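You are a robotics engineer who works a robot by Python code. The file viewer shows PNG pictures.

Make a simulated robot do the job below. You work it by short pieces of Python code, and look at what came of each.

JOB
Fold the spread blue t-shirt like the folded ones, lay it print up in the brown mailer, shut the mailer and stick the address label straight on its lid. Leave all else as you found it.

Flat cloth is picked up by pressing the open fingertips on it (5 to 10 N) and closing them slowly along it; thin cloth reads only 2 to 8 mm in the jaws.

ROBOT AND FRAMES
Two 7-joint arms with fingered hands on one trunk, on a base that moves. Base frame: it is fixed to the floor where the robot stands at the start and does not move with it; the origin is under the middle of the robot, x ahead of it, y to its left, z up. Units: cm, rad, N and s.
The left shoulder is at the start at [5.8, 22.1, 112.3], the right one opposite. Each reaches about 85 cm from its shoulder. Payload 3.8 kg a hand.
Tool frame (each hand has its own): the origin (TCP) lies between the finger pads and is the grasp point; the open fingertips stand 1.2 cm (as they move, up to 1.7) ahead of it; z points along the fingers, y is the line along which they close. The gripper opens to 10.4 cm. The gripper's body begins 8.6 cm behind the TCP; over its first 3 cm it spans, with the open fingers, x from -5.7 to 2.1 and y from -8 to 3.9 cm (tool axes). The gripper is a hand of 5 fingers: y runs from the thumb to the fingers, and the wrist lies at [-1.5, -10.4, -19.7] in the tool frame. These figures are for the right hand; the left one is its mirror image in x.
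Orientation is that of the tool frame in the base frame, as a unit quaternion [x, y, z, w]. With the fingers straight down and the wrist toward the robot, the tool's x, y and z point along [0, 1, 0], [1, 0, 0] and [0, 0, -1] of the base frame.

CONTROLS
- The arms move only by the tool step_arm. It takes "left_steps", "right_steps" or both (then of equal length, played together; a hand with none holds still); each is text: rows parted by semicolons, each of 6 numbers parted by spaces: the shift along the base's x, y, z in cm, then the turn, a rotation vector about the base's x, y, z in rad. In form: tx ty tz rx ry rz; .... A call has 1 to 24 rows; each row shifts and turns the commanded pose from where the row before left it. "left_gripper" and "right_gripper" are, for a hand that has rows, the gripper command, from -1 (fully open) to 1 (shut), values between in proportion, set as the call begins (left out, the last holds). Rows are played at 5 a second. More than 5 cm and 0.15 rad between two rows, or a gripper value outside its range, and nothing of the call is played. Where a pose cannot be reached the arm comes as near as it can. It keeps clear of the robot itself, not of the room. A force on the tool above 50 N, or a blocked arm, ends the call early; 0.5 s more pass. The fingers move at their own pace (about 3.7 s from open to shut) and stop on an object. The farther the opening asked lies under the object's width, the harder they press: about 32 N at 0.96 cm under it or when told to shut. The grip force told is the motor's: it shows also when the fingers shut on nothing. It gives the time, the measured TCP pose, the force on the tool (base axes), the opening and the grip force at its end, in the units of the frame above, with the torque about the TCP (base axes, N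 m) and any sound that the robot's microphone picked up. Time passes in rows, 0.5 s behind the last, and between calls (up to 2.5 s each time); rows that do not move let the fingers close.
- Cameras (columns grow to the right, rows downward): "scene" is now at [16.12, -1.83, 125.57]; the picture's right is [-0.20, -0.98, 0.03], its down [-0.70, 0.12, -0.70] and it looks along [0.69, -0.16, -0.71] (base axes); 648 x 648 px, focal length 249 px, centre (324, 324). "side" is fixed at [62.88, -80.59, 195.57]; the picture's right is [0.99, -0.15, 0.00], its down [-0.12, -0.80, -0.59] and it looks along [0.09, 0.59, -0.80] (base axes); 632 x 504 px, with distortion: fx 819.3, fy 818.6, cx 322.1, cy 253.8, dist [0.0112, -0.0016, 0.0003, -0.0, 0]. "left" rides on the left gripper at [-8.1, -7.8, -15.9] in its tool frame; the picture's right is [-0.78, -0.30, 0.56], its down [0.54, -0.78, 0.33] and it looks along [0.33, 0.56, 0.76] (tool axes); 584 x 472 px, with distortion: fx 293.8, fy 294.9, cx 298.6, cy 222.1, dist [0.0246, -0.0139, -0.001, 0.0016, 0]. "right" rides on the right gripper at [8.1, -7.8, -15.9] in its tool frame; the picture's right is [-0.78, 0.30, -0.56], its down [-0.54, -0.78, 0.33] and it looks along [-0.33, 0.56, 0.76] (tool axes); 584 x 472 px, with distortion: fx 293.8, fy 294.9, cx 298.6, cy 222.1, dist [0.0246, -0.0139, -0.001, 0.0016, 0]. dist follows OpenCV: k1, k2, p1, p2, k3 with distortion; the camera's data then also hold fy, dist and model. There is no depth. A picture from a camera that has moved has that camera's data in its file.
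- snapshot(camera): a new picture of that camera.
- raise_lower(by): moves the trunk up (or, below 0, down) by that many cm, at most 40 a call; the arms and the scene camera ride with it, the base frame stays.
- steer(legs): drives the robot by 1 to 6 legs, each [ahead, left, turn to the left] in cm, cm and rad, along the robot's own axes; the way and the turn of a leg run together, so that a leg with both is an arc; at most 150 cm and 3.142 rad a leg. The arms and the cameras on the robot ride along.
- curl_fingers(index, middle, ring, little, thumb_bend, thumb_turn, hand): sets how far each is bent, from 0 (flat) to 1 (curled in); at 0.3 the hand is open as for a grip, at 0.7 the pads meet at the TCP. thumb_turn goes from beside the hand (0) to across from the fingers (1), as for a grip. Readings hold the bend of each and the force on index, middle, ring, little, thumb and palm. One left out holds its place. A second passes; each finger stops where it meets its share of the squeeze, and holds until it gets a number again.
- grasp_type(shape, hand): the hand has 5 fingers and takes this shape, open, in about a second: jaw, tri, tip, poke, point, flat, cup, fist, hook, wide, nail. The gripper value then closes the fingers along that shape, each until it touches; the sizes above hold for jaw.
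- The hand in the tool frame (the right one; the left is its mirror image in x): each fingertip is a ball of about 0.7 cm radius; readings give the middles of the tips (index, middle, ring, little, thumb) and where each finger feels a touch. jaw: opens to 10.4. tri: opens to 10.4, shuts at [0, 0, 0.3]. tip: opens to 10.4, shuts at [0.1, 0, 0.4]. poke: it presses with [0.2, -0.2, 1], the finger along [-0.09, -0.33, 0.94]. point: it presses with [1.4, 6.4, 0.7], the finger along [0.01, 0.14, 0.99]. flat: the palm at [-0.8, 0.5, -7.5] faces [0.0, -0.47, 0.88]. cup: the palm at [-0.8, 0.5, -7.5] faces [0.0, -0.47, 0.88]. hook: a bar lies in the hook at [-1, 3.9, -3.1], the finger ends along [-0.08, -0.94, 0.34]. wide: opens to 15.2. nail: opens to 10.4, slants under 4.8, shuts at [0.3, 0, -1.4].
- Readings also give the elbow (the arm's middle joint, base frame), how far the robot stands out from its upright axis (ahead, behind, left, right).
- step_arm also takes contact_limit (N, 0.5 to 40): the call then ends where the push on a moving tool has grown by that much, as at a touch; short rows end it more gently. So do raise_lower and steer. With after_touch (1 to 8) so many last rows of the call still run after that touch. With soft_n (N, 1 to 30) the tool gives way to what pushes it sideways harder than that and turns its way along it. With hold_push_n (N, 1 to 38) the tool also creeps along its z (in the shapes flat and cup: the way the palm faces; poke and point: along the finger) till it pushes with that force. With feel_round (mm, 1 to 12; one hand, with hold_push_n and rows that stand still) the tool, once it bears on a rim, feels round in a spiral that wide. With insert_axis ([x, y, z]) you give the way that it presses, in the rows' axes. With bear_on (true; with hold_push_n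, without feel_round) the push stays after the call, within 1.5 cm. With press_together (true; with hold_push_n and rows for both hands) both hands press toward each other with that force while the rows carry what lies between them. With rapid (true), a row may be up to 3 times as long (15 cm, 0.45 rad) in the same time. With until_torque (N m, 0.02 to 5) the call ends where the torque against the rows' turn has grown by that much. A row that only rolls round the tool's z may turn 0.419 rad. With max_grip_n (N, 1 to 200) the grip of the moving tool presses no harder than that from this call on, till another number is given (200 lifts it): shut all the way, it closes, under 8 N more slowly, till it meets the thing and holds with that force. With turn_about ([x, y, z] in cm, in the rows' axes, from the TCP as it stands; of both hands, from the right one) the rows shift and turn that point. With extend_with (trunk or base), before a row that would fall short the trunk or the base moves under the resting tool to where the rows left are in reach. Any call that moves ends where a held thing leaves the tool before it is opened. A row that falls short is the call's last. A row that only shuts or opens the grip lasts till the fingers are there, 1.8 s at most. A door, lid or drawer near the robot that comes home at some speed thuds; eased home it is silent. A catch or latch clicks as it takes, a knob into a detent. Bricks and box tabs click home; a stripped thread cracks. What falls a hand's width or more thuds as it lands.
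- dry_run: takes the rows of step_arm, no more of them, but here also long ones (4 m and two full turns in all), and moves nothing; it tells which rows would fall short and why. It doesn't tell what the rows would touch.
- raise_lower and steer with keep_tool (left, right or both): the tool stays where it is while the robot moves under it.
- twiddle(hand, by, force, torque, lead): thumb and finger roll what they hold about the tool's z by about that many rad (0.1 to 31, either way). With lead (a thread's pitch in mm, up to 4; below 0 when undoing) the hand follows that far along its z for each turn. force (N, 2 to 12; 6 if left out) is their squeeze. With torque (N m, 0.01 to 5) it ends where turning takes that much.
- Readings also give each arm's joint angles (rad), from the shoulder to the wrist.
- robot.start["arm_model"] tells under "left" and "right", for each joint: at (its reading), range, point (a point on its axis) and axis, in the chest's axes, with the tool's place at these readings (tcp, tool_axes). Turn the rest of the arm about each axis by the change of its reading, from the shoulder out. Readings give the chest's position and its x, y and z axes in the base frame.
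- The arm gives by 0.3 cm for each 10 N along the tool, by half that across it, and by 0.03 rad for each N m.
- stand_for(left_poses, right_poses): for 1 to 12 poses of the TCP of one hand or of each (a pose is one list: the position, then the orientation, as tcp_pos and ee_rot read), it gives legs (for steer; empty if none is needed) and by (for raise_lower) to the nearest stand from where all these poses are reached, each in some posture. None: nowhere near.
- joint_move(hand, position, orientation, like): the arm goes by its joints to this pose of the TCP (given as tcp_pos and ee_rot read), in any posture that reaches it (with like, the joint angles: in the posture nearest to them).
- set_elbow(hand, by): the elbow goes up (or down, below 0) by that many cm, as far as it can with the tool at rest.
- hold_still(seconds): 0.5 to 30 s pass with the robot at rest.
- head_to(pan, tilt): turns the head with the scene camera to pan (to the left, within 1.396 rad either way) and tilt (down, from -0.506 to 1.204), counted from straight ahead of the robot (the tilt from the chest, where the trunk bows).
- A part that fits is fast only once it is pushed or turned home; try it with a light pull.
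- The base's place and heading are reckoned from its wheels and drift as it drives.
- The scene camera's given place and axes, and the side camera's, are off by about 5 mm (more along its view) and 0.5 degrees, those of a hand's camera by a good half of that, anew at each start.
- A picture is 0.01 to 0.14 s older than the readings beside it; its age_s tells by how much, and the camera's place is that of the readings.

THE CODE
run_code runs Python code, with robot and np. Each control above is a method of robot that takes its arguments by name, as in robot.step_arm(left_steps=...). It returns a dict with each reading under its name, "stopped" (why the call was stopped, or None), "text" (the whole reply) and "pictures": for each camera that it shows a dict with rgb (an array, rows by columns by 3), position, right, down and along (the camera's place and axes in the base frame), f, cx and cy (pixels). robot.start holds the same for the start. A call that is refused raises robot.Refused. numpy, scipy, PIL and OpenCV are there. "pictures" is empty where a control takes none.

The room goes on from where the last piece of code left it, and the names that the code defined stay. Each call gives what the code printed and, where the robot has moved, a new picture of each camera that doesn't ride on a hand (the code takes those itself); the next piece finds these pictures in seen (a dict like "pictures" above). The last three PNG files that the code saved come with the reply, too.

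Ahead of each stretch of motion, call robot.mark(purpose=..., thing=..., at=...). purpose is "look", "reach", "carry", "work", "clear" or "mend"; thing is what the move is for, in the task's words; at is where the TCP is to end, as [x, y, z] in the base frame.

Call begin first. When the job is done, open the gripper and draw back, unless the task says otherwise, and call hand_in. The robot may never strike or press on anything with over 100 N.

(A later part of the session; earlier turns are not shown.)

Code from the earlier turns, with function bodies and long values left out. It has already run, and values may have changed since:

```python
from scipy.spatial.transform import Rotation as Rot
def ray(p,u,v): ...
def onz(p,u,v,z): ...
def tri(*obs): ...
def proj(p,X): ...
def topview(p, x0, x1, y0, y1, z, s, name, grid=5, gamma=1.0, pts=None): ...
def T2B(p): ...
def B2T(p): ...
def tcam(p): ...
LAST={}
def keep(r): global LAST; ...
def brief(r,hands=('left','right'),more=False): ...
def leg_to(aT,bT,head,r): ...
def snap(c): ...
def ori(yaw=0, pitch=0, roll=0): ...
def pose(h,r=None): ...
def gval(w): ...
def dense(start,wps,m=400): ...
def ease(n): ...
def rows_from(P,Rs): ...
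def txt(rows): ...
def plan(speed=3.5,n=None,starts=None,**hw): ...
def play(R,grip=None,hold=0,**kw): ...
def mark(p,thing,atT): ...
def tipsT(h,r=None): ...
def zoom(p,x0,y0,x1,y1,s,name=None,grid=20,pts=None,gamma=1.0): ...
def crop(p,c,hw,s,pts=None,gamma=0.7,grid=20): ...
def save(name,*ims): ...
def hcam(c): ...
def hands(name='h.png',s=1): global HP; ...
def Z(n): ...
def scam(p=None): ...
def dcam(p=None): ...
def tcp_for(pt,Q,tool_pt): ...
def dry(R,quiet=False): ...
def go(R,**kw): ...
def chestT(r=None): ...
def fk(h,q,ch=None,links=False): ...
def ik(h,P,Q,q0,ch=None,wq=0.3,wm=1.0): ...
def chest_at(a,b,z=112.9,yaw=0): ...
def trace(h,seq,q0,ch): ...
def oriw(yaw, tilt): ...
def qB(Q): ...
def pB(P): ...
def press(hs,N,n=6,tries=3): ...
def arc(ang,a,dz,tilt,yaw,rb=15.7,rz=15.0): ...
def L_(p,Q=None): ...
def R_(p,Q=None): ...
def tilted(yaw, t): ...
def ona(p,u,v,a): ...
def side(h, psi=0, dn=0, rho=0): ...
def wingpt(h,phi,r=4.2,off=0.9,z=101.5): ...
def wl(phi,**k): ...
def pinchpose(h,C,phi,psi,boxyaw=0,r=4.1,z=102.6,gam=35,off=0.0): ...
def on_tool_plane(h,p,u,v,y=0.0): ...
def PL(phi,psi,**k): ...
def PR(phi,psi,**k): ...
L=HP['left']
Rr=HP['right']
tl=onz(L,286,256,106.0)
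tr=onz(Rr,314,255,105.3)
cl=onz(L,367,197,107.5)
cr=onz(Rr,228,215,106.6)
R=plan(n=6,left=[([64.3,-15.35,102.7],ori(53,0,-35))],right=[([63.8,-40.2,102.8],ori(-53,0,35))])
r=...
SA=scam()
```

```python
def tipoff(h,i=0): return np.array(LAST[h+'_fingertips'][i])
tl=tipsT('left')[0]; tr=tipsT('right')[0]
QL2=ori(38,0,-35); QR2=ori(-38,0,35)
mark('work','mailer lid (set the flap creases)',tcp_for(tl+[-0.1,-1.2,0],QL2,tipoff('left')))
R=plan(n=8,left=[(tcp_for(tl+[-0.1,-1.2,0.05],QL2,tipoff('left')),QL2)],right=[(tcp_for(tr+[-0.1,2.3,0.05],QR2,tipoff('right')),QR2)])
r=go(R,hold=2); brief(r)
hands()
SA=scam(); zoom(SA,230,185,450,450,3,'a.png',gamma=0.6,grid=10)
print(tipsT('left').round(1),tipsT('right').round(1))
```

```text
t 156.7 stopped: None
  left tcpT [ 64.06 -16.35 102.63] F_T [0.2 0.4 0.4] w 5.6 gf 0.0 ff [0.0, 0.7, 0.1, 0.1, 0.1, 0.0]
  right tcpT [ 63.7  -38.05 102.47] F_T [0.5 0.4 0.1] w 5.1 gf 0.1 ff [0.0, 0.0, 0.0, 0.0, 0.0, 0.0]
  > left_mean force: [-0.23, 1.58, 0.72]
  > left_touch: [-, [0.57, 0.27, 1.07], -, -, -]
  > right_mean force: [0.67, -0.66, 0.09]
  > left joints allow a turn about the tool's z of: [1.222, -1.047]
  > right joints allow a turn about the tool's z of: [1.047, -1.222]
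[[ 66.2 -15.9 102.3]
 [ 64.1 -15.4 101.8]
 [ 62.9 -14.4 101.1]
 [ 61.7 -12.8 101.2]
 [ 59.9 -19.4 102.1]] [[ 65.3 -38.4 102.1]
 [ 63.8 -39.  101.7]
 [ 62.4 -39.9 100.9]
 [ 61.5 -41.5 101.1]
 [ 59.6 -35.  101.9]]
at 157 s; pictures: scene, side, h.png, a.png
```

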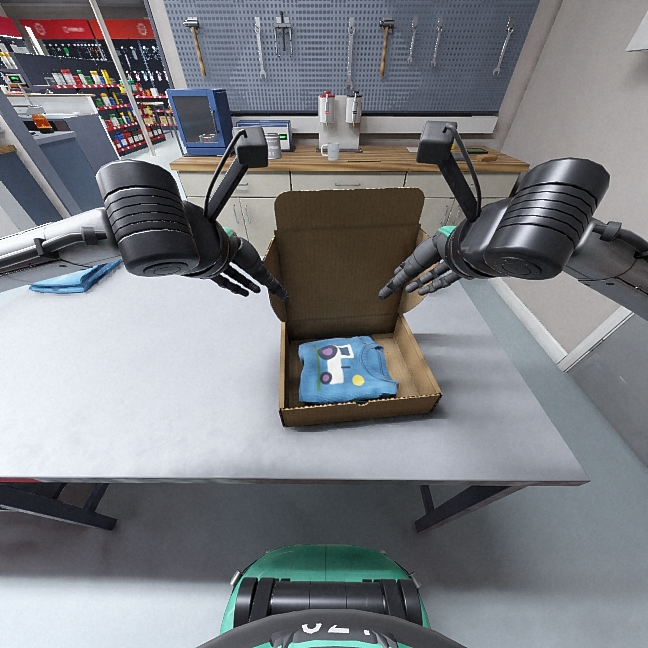

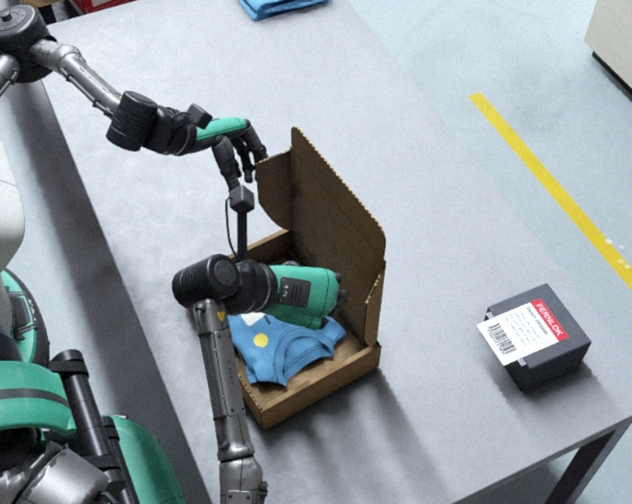

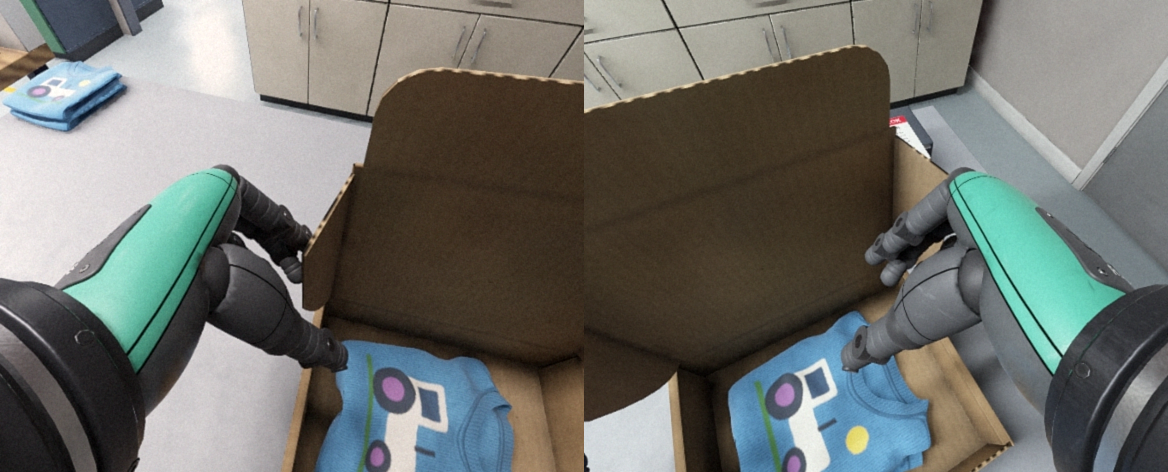

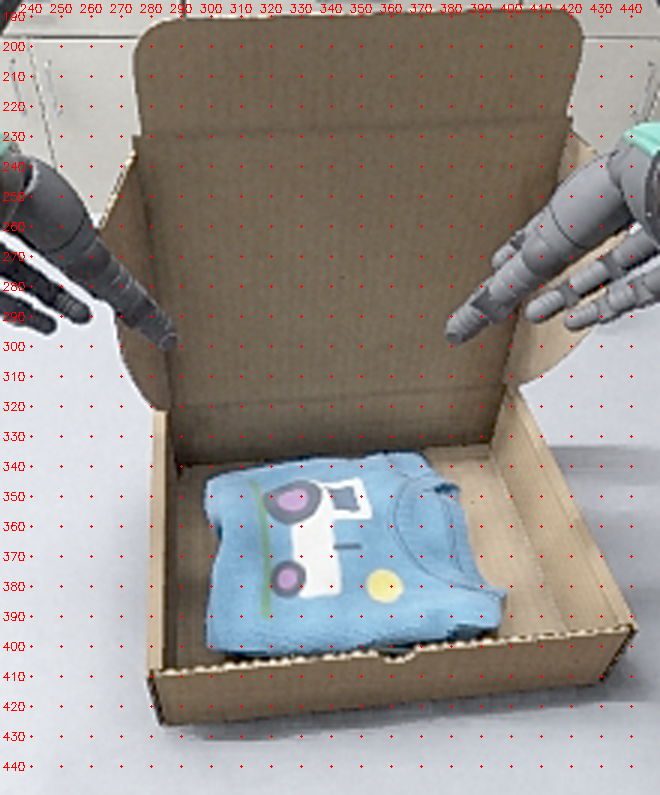

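```python
SD=dcam(); L=HP['left']; Rr=HP['right']
save('a.png',zoom(SD,215,115,405,440,3,None,gamma=0.6,grid=10),zoom(SA,255,180,455,505,3,None,gamma=0.6,grid=10))
save('b.png',zoom(L,270,140,420,340,4,None,gamma=0.55,grid=10),zoom(Rr,260,100,410,300,4,None,gamma=0.55,grid=10))
```

```text
at 157 s; pictures: a.png, b.png
```

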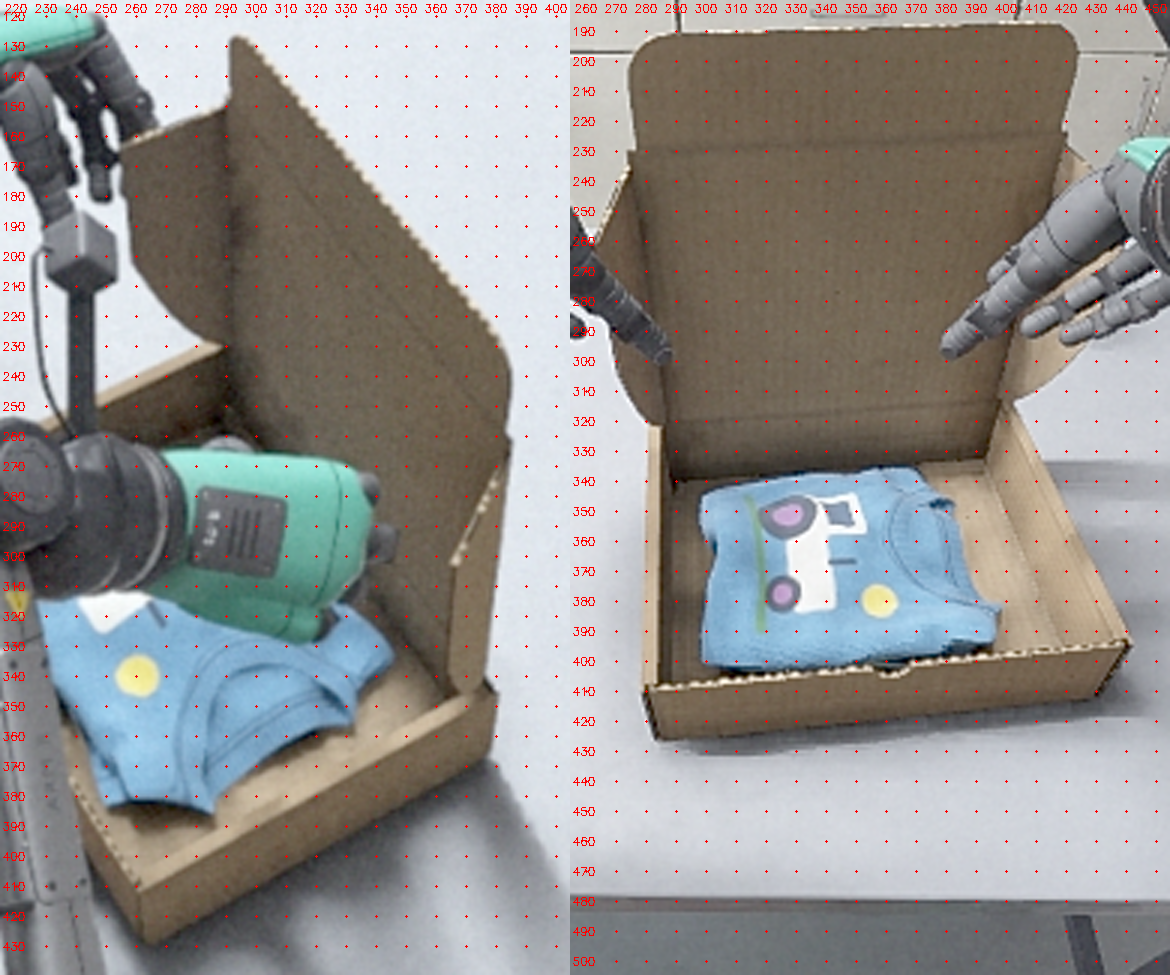

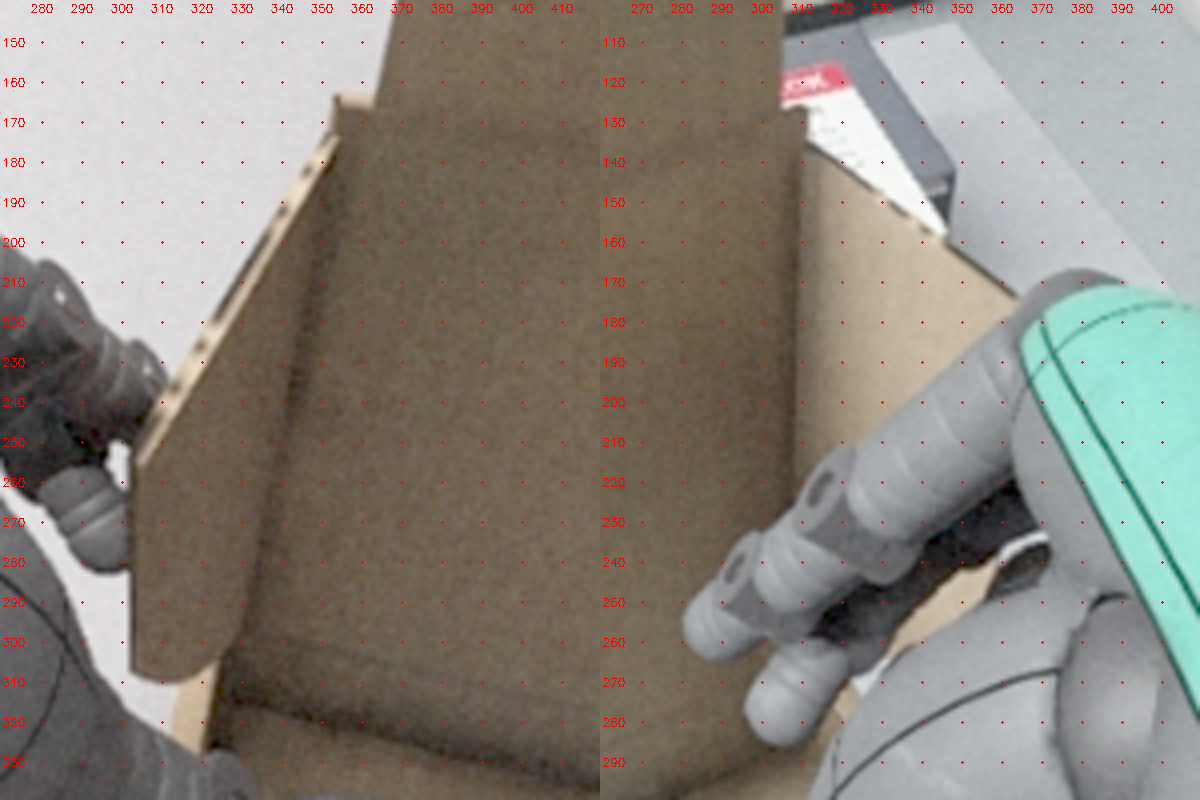

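```python
cl=onz(L,354,174,107.5); tl=onz(L,304,256,106.0)
print('L hand',cl.round(1),tl.round(1),np.degrees(np.arctan2(cl[0]-tl[0],tl[1]-cl[1])))
print('L crease',tri((SA,274.5,236),(SD,290,151)),'tip',tri((SA,263,262),(SD,255,162)))
cr=onz(Rr,311,134,106.6); print('R hand crease',cr.round(1), onz(Rr,363,173,105.6).round(1))
print('R crease',tri((SA,420,229),(SD,383,266)),onz(SD,383,266,106.2).round(1),'tip',onz(SD,366,302,104.7).round(1))
for nm,uv in dict(FL=(279,409),FR=(441.5,393.5),BL=(281,322),BR=(402,313)).items(): print(nm,onz(SA,*uv,88.1).round(1))
```

```text
L hand [ 69.1 -17.5 107.5] [ 63.6 -16.4 106. ] 77.93168534363653
L crease (array([ 68.71, -17.58, 106.42]), [0.2, 0.2]) tip (array([ 63.64, -16.24, 104.83]), [0.36, 0.36])
R hand crease [ 71.8 -42.3 106.6] [ 67.9 -44.7 105.6]
R crease (array([ 71.44, -41.62, 106.41]), [0.19, 0.19]) [ 71.7 -41.3 106.2] tip [ 67.6 -44.6 104.7]
FL [ 48.5 -18.8  88.1]
FR [ 51.2 -44.6  88.1]
BL [ 67.7 -16.7  88.1]
BR [ 70.6 -42.5  88.1]
at 157 s; pictures: none, as the robot has not moved
```

```python
def lidframe(H,yaw,theta):
    # returns origin and rotation; local axes: x = outer normal n, y = left, z = along the lid s; theta = lean toward the robot
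    return np.array(H,float),Rot.from_euler('z',yaw,degrees=True)*Rot.from_euler('y',-theta,degrees=True)
def cgrip(h,H,yaw,theta,l=0.7,n=-3.8,s=14.0,psi=-30,gam=75,thumb=(0,-2.75,0.3),half=11.65):
    sg=1 if h=='left' else -1
    O,F=lidframe(H,yaw,theta); Q=F*ori(sg*psi,0,-sg*gam)
    return (tcp_for(O+F.apply([n,sg*(half+l),s]),Q,thumb),Q)
H=[69.3,-29.7,88.1]; ch=chestT()
for h in ('left','right'):
    for gam in (55,75):
        print(h,gam); trace(h,[cgrip(h,H,6,-3,l=6,gam=gam),cgrip(h,H,6,-3,gam=gam),cgrip(h,H,3,30,gam=gam),cgrip(h,H,0,65,gam=gam)],[1.3,1.1,-0.9,1.8,1.6,-1.0,0.6],ch)
TC=np.array([70.6,-30.8,107.45])
def tuckpose(phi,pitch,r=4.0,off=0.0,yaw=6,lean=-3):
    O,F=lidframe(TC,yaw,phi+lean); return (O+F.apply([off,0,r]),ori(yaw,-(pitch+lean)))
trace('right',[tuckpose(p,q) for p,q in ((0,0),(30,40),(55,70),(70,80),(100,70))],LAST['right_joint angles'],ch)
```

```text
left 55
   left [ 67.  -13.4 102.3] [ 1.14  0.98 -0.76  1.64  2.04 -1.1   0.36] err 0.0 0.0 elbow [ 36.  19. 104.] wrist [ 65.   6. 112.]
   left [ 67.6 -18.6 102.3] [ 1.19  0.88 -0.83  1.66  1.94 -1.03  0.46] err 0.0 0.0 elbow [ 38.  17. 103.] wrist [ 65.   1. 112.]
   left [ 60.5 -19.   99.7] [ 0.85  1.2  -0.72  2.14  1.89 -0.54  0.05] err 0.0 0.0 elbow [ 29.  22. 104.] wrist [ 54.   1. 108.]
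   left [ 55.9 -18.5  92.9] [-0.07  0.81 -0.07  2.27  1.95 -0.56 -1.04] err 0.0 0.0 elbow [18. 16. 92.] wrist [47.  1. 97.]
left 75
   left [ 67.  -13.3 102.2] [ 0.91  0.9  -0.59  1.56  2.26 -1.08  0.29] err 0.0 0.0 elbow [ 34.  17. 100.] wrist [ 66.   9. 106.]
   left [ 67.6 -18.6 102.2] [ 0.96  0.82 -0.66  1.59  2.17 -0.98  0.37] err 0.0 0.0 elbow [36. 16. 99.] wrist [ 66.   3. 106.]
   left [ 60.6 -18.9  99.7] [ 0.57  0.89 -0.4   1.93  2.15 -0.84 -0.19] err 0.0 0.0 elbow [30. 17. 96.] wrist [ 58.   3. 103.]
   left [ 56.  -18.5  92.9] [ 0.16  0.7  -0.14  2.01  2.16 -0.95 -1.01] err 0.0 0.0 elbow [22. 14. 90.] wrist [53.  4. 95.]
right 55
   right [ 70.5 -46.2 102.3] [ 1.29  0.78 -0.74  1.13  2.09 -1.51  0.02] err 0.0 0.0 elbow [ 41. -68. 105.] wrist [ 73. -66. 112.]
   right [ 69.9 -40.9 102.3] [ 1.27  0.75 -0.76  1.26  2.06 -1.4   0.12] err 0.0 0.0 elbow [ 41. -67. 104.] wrist [ 72. -61. 112.]
   right [ 61.7 -41.3  99.7] [ 0.58  1.09 -0.31  1.95  2.1  -0.9  -0.27] err 0.0 0.0 elbow [ 28. -74. 100.] wrist [ 57. -62. 108.]
   right [ 55.9 -40.9  92.9] [-0.17  0.66  0.2   2.21  2.   -0.84 -1.08] err 0.0 0.0 elbow [ 15. -67.  90.] wrist [ 47. -61.  97.]
right 75
   right [ 70.5 -46.2 102.2] [ 1.21  0.71 -0.69  0.97  2.3  -1.56  0.06] err 0.0 0.0 elbow [ 41. -66. 102.] wrist [ 74. -68. 106.]
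   right [ 69.9 -40.9 102.2] [ 1.16  0.7  -0.7   1.13  2.29 -1.42  0.13] err 0.0 0.0 elbow [ 41. -66. 101.] wrist [ 73. -63. 106.]
   right [ 61.8 -41.3  99.7] [ 0.61  0.9  -0.33  1.7   2.31 -1.13 -0.34] err 0.0 0.0 elbow [ 30. -71.  96.] wrist [ 62. -63. 103.]
   right [ 56.  -40.9  92.9] [ 0.09  0.71  0.04  1.94  2.23 -1.12 -1.04] err 0.0 0.0 elbow [ 21. -68.  90.] wrist [ 53. -63.  95.]
   right [ 70.8 -30.8 111.4] [ 1.92  0.46 -1.24  1.54  1.23 -1.64  0.91] err 0.0 0.0 elbow [ 46. -59. 118.] wrist [ 62. -33. 132.]
   right [ 68.8 -31.  111. ] [ 1.76  0.74 -1.32  2.2   0.48 -1.45  1.32] err 0.0 0.0 elbow [ 43. -66. 113.] wrist [ 49. -35. 120.]
   right [ 67.5 -31.1 109.9] [ 1.59  0.8  -1.58  2.35 -0.4  -1.45  1.61] err 0.0 0.0 elbow [ 42. -68. 109.] wrist [ 46. -35. 108.]
   right [ 66.9 -31.2 109. ] [ 1.53  0.79 -1.69  2.3  -0.72 -1.49  1.71] err 0.0 0.0 elbow [ 42. -67. 107.] wrist [ 46. -35. 103.]
   right [ 66.7 -31.2 107. ] [ 1.55  0.8  -1.65  2.35 -0.5  -1.48  1.65] err 0.0 0.0 elbow [ 42. -68. 108.] wrist [ 45. -35. 105.]
at 157 s; pictures: none, as the robot has not moved
```

```python
TH46=(0,-3.0,0.3)
mark('reach','mailer lid (front flap)',tuckpose(0,0)[0])
pre=cgrip('left',H,6,-3,l=7,n=-3.7,gam=65,thumb=TH46)
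R=plan(n=14,left=[([63.3,-12.5,103],ori(25,0,-42)),pre],
       right=[([61.5,-36.5,107],ori(-25,0,22)),([63,-33,114.5],ori(-5,0,8)),([68,-31.3,116.3],ori(5,0,1)),([70.7,-30.8,115.2],ori(6,3))])
r=go(R,grip={'left':gval(4.6),'right':gval(4.0)}); brief(r,more=True)
hands()
```

```text
t 160.1 stopped: None
  left tcpT [ 67.26 -12.47 102.31] F_T [ 0.3 -0.2  0.7] w 4.7 gf 0.0 ff [0.1, 0.1, 0.0, 0.0, 0.1, 0.1]
     tips [[-0.55, 2.94, 0.42], [1.09, 3.11, 0.41], [2.81, 3.19, -0.06], [4.31, 3.22, -1.22], [-0.04, -3.1, 0.34]] q [1.314, 1.079, -1.096, 1.573, 2.445, -0.976, 0.157] elbowT [ 35.  20. 107.]
  right tcpT [ 70.69 -30.87 115.23] F_T [-0.  -0.1  0.3] w 4.05 gf 0.1 ff [0.0, 0.0, 0.0, 0.0, 0.0, 0.0]
     tips [[0.54, 2.68, 0.41], [-1.08, 2.72, 0.42], [-2.69, 2.84, 0.11], [-4.2, 2.84, -1.19], [-0.04, -2.8, 0.39]] q [1.941, 0.401, -1.145, 1.45, 1.211, -1.731, 0.853] elbowT [ 47. -58. 119.]
  > left joints allow a turn about the tool's z of: [1.571, -2.094]
  > right joints allow a turn about the tool's z of: [1.396, -1.745]
at 160 s; pictures: scene, side, h.png
```

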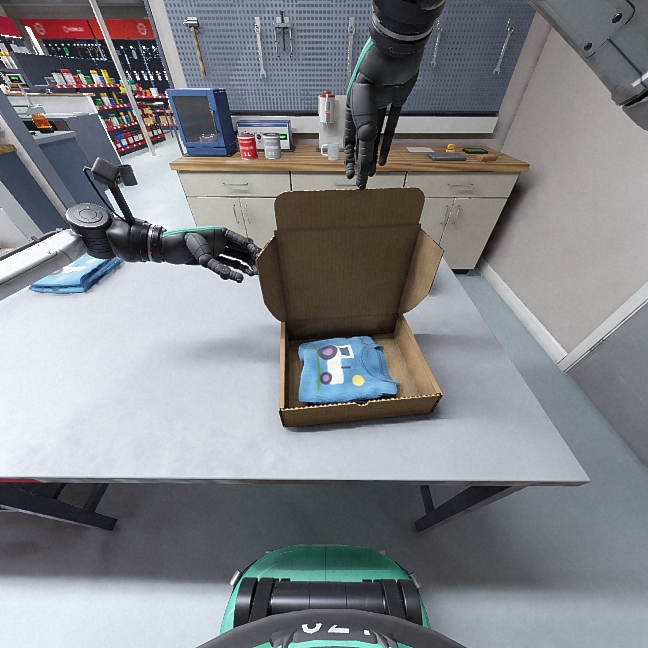

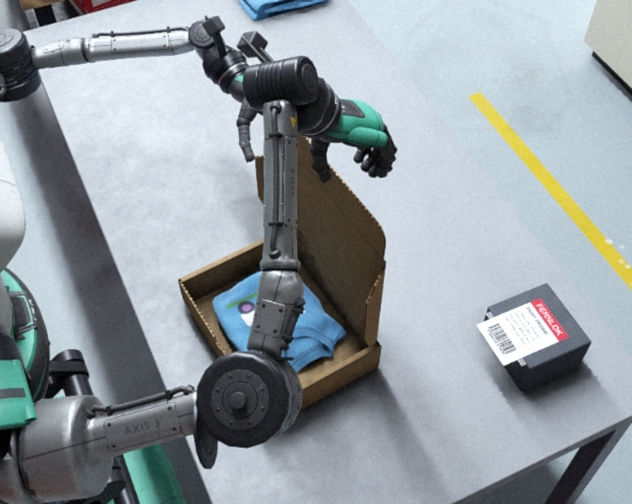

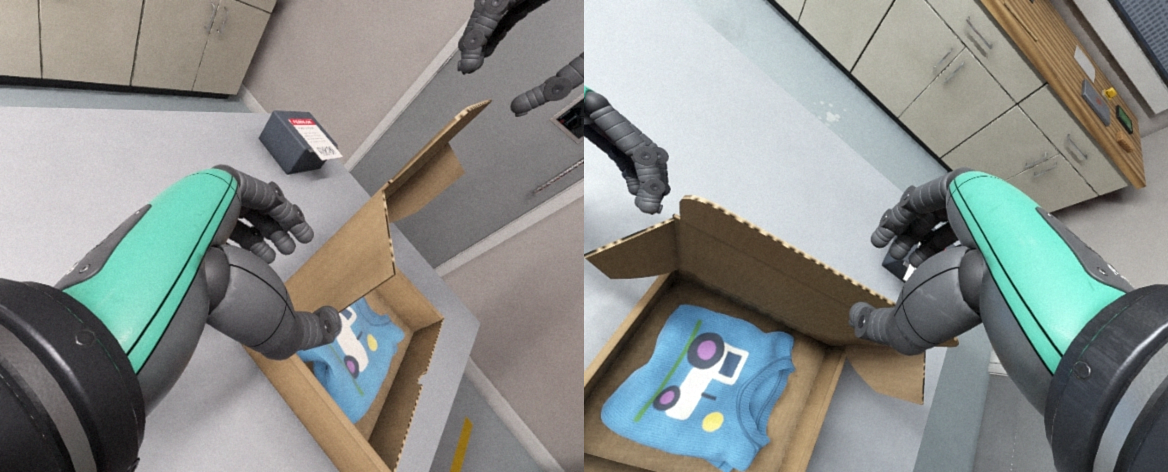

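```python
Rr=HP['right']; SA=scam()
e1=onz(Rr,150,212.5,112.9); e2=onz(Rr,240,266,112.9); e3=onz(Rr,300,301,112.9); print(e1.round(2),e2.round(2),e3.round(2))
print(tri((SA,350,189.3),(Rr,240,266)), ona(SA,350,189.3,70.5))
zoom(Rr,60,170,380,370,3,'a.png',gamma=0.7,grid=20,pts=np.array([[70.6,-30.8,107.45],[70.8,-30.8,112.8]]))
```

```text
[ 69.46 -21.57 112.9 ] [ 70.04 -28.02 112.9 ] [ 70.57 -33.24 112.9 ]
(array([ 70.2 , -28.79, 112.59]), [0.68, 0.68]) [ 70.5        -29.47818024 112.65227013]
at 160 s; pictures: a.png
```

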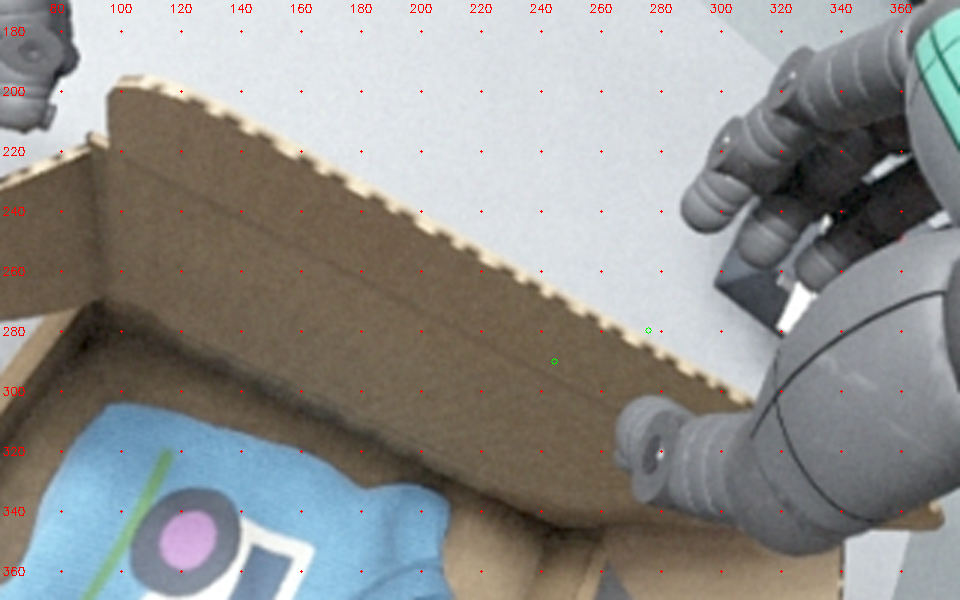

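```python
TC=np.array([70.35,-30.8,107.5])
def TP(phi,pitch,**k): return tuckpose(phi,pitch,lean=-1,**k)
R=plan(n=6,right=[TP(0,0)])
r=go(R,grip={'right':gval(1.6)}); brief(r,['right'])
mark('work','mailer lid (crease the front flap)',TP(100,65)[0])
r=keep(robot.step_arm(right_steps=Z(2),right_gripper=1,max_grip_n=25)); brief(r,['right'],True)
R=plan(n=13,right=[TP(12,22),TP(30,45),TP(48,64),TP(62,76)])
r=go(R,hold=1); brief(r,['right'],True); print(B2T(r['right_torque']))
hands()
```

```text
t 161.8 stopped: None
  right tcpT [ 70.41 -30.84 111.52] F_T [ 0.2  0.1 -0.2] w 1.8 gf 0.0 ff [0.0, 0.1, 0.1, 0.0, 0.0, 0.0]
  > right joints allow a turn about the tool's z of: [1.745, -1.92]
t 164.4 stopped: None
  right tcpT [ 70.37 -30.8  111.52] F_T [ 0.1  0.3 -0.1] w 0.0 gf 25.2 ff [14.9, 5.4, 0.9, 0.0, 21.4, 0.1]
     tips [[0.58, 0.56, 0.43], [-1.16, 0.33, 0.28], [-2.89, 0.13, -0.12], [-4.18, 0.17, -1.19], [0.21, -0.65, 0.23]] q [1.861, 0.463, -1.162, 1.593, 1.152, -1.679, 0.923] elbowT [ 47. -59. 117.]
  > left_mean force: [0.04, 0.01, 0.61]
  > right_mean force: [0.09, 0.28, -0.05]
  > right_touch: [[0.75, 0.13, 0.33], [-1.12, -0.13, 0.29], [-2.58, -0.45, -0.11], -, [0.18, -0.23, 0.19]]
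  > right joints allow a turn about the tool's z of: [1.745, -1.92]
t 167.4 stopped: None
  right tcpT [ 66.59 -31.06 109.83] F_T [-1.   2.   5.3] w 0.0 gf 24.9 ff [17.0, 6.6, 2.2, 5.7, 28.9, 0.0]
     tips [[0.74, 0.68, 0.35], [-1.09, 0.41, 0.37], [-2.8, 0.24, -0.01], [-4.23, 0.41, -1.09], [-0.02, -0.59, 0.07]] q [1.532, 0.799, -1.632, 2.339, -0.639, -1.47, 1.651] elbowT [ 42. -68. 107.]
  > right_touch: [[0.84, 0.34, 0.2], [-0.97, -0.01, 0.26], [-2.73, -0.27, -0.16], [-4.07, 0.03, -1.21], [0.02, -0.2, 0.3]]
  > right joints allow a turn about the tool's z of: [2.094, -1.92]
[-0.34590122  0.31105039 -0.1       ]
at 167 s; pictures: scene, side, h.png
```

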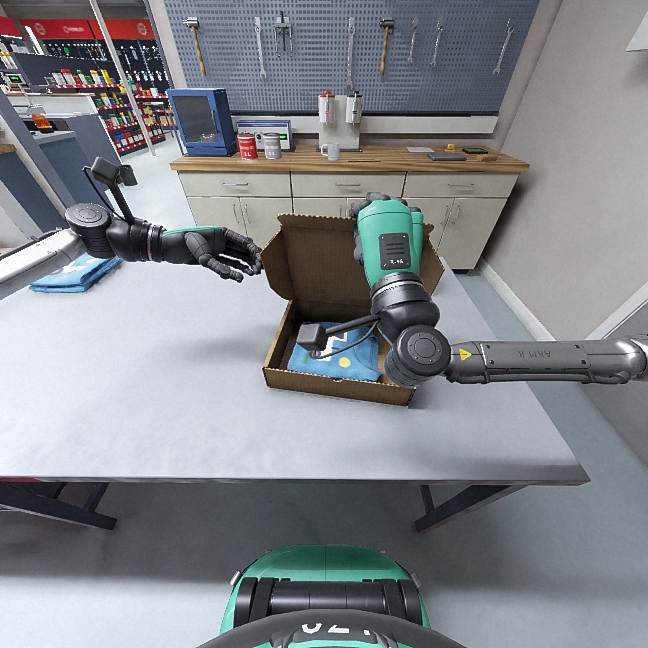

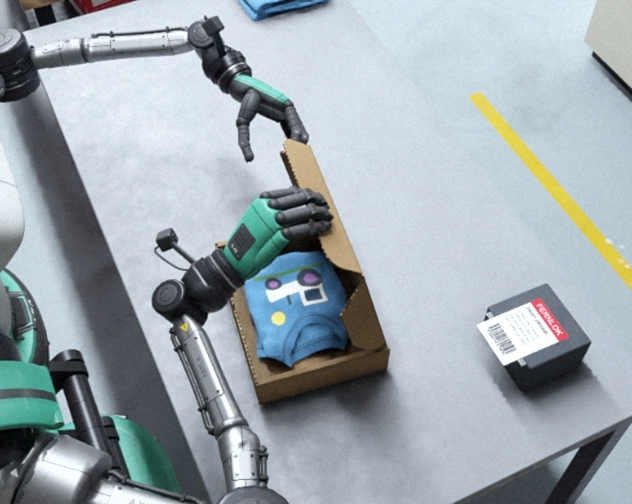

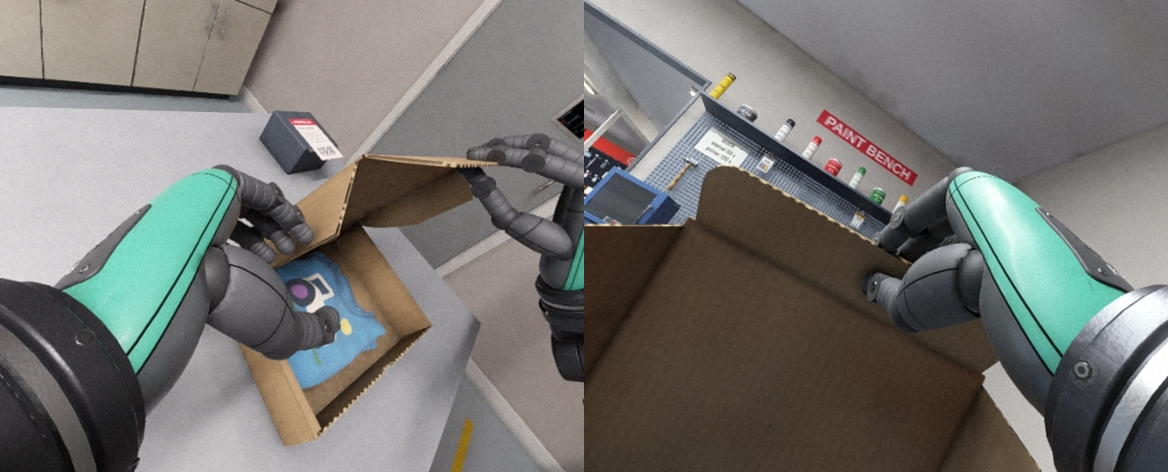

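```python
SA=scam(); SD=dcam(); L=HP['left']; Rr=HP['right']
save('a.png',zoom(SD,215,120,405,420,3,None,gamma=0.6,grid=10),zoom(SA,250,170,455,470,3,None,gamma=0.6,grid=10))
zoom(L,230,120,530,460,3,'b.png',gamma=0.6,grid=20)
```

```text
at 167 s; pictures: a.png, b.png
```

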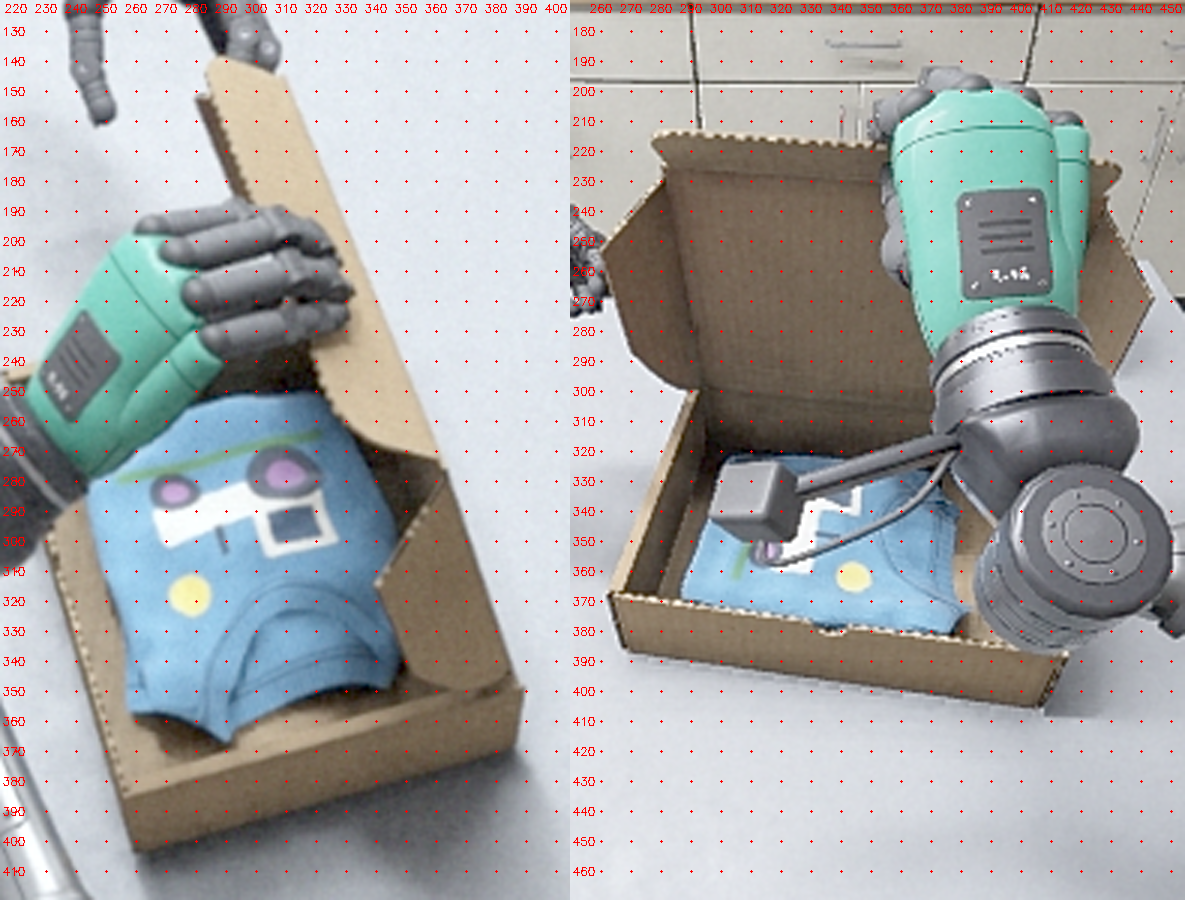

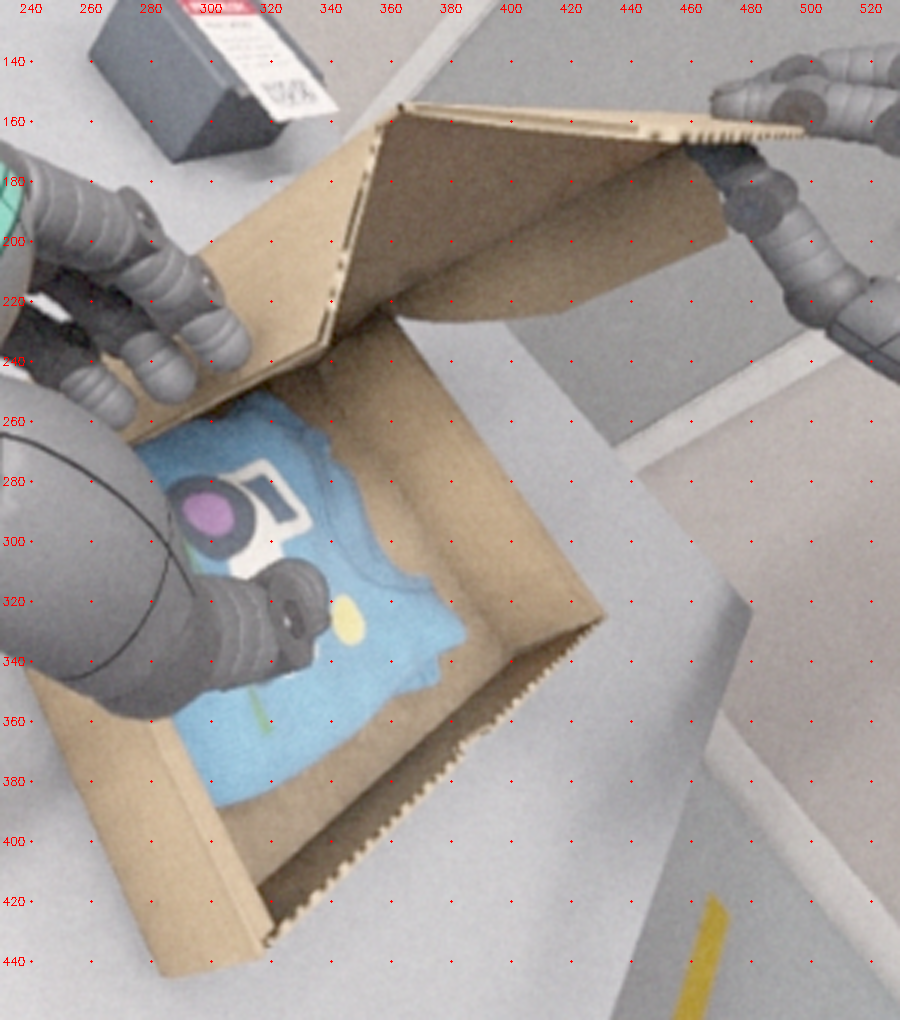

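```python
print('FL top',tri((SA,263,368),(SD,230,297),(L,317,438)))
print('FL bot',tri((SA,267.5,386),(L,284,445)))
print('FR top',tri((SD,254,386),(L,432,326)))
print('FR bot',tri((SD,258,404),(SA,406,405)))
print('BR top',tri((SD,388,349),(L,361,225)))
print('BL top',onz(SA,288,301,89),onz(SA,288,301,88))
print('ear L',tri((SA,280,226),(SD,310,145),(L,363,155)))
print('ear R',tri((SA,429,235),(SD,364,277)))
print('wing L tip',tri((SA,260,254),(SD,280,152),(L,338,235)))
print('wing R tip',tri((SA,444,269),(SD,339,314),(L,472,199)))
print('tuck L',tri((SA,281,213.5),(SD,285,146)),'tuck R',tri((SA,429,223.5),(SD,330,260)))
```

```text
FL top (array([ 55.89, -17.58,  83.78]), [4.22, 4.3, 1.32])
FL bot (array([ 56.16, -14.79,  82.03]), [0.01, 0.01])
FR top (array([ 52.29, -41.24,  87.92]), [0.22, 0.22])
FR bot (array([ 52.52, -40.79,  81.34]), [0.16, 0.16])
BR top (array([ 72.01, -43.96,  87.99]), [0.31, 0.31])
BL top [ 73.43254365 -17.59035478  89.        ] [ 74.66958482 -17.357876    88.        ]
ear L (array([ 71.5 , -18.39, 107.36]), [0.68, 0.1, 0.6])
ear R (array([ 68.38, -42.17, 106.62]), [0.09, 0.09])
wing L tip (array([ 68.04, -15.02, 103.96]), [0.52, 0.27, 0.35])
wing R tip (array([ 63.92, -44.21, 103.66]), [0.47, 0.05, 0.47])
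tuck L (array([ 67.22, -19.42, 110.22]), [0.06, 0.06]) tuck R (array([ 64.49, -40.03, 110.01]), [0.06, 0.06])
at 167 s; pictures: none, as the robot has not moved
```

```python
H2=np.array([73.55,-30.9,88.2]); Y2=-7.4
def chain(theta,phi,pitch,r=4.1,yaw=None):
    Y=Rot.from_euler('z',Y2,degrees=True); t=np.radians(theta); f=np.radians(theta+phi)
    return (H2+Y.apply([-19.4*np.sin(t)-r*np.sin(f),-1.05,19.4*np.cos(t)+r*np.cos(f)]),ori(Y2 if yaw is None else yaw,-pitch))
print(chain(11,41,76)[0])
R=plan(n=8,right=[chain(9,48,68,yaw=-2),chain(5,63,70)])
r=go(R,hold=1,max_grip_n=14); brief(r,['right'],True); print(B2T(r['right_torque']))
hands()
```

```text
[ 66.53996601 -31.04837428 109.76777941]
t 169.4 stopped: None
  right tcpT [ 68.   -31.2  109.14] F_T [-1.1  0.9  7.6] w 0.1 gf 14.1 ff [8.6, 3.6, 2.4, 3.5, 13.7, 0.1]
     tips [[0.66, 0.54, 0.36], [-0.98, 0.54, 0.45], [-2.83, 0.45, 0.14], [-4.14, 0.5, -1.15], [-0.11, -0.72, 0.22]] q [1.518, 0.607, -1.583, 2.227, -0.538, -1.737, 1.529] elbowT [ 45. -63. 106.]
  > right_touch: [[0.79, 0.23, 0.28], [-1.01, 0.06, 0.17], [-2.75, -0.04, -0.1], [-3.99, 0.09, -1.46], [-0.12, -0.19, 0.27]]
  > right joints allow a turn about the tool's z of: [1.745, -4.887]
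[-0.1079687   0.19885361  0.01      ]
at 169 s; pictures: scene, side, h.png
```

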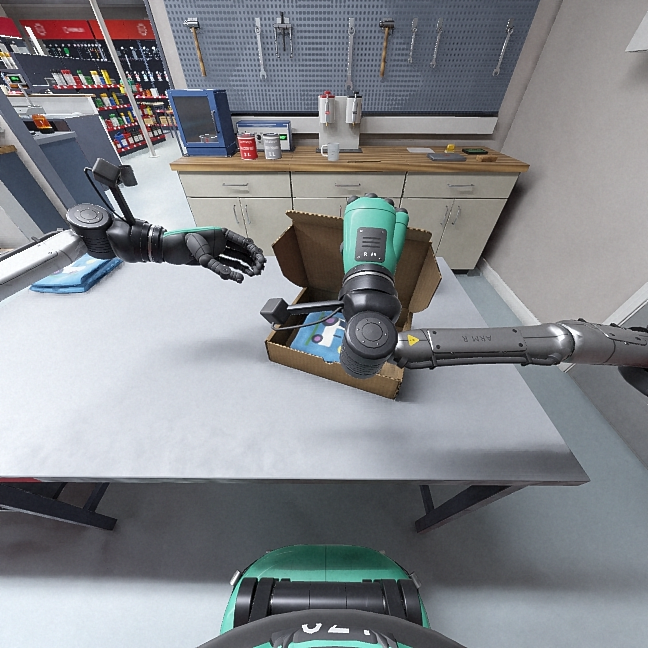

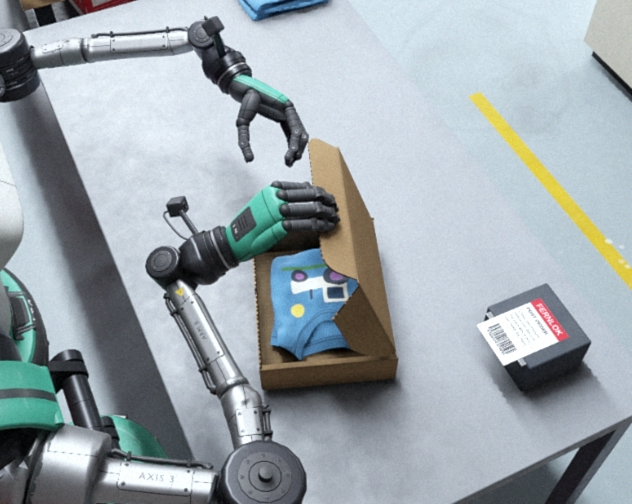

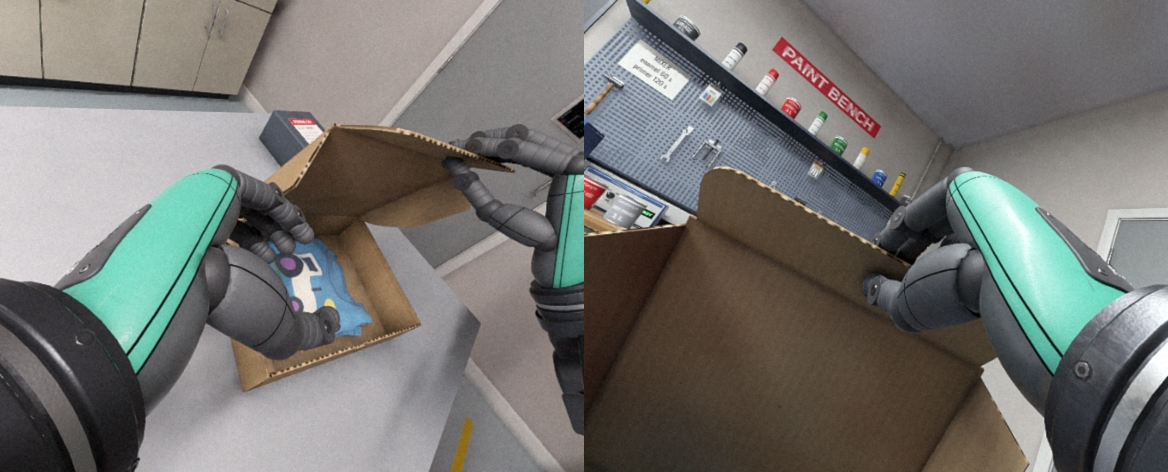

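```python
SA=scam(); SD=dcam(); L=HP['left']; Rr=HP['right']
save('a.png',zoom(SD,245,125,410,400,4,None,gamma=0.6,grid=10),zoom(SA,255,170,450,445,4,None,gamma=0.6,grid=10))
zoom(L,230,100,530,410,3,'b.png',gamma=0.6,grid=20)
```

```text
at 170 s; pictures: a.png, b.png
```

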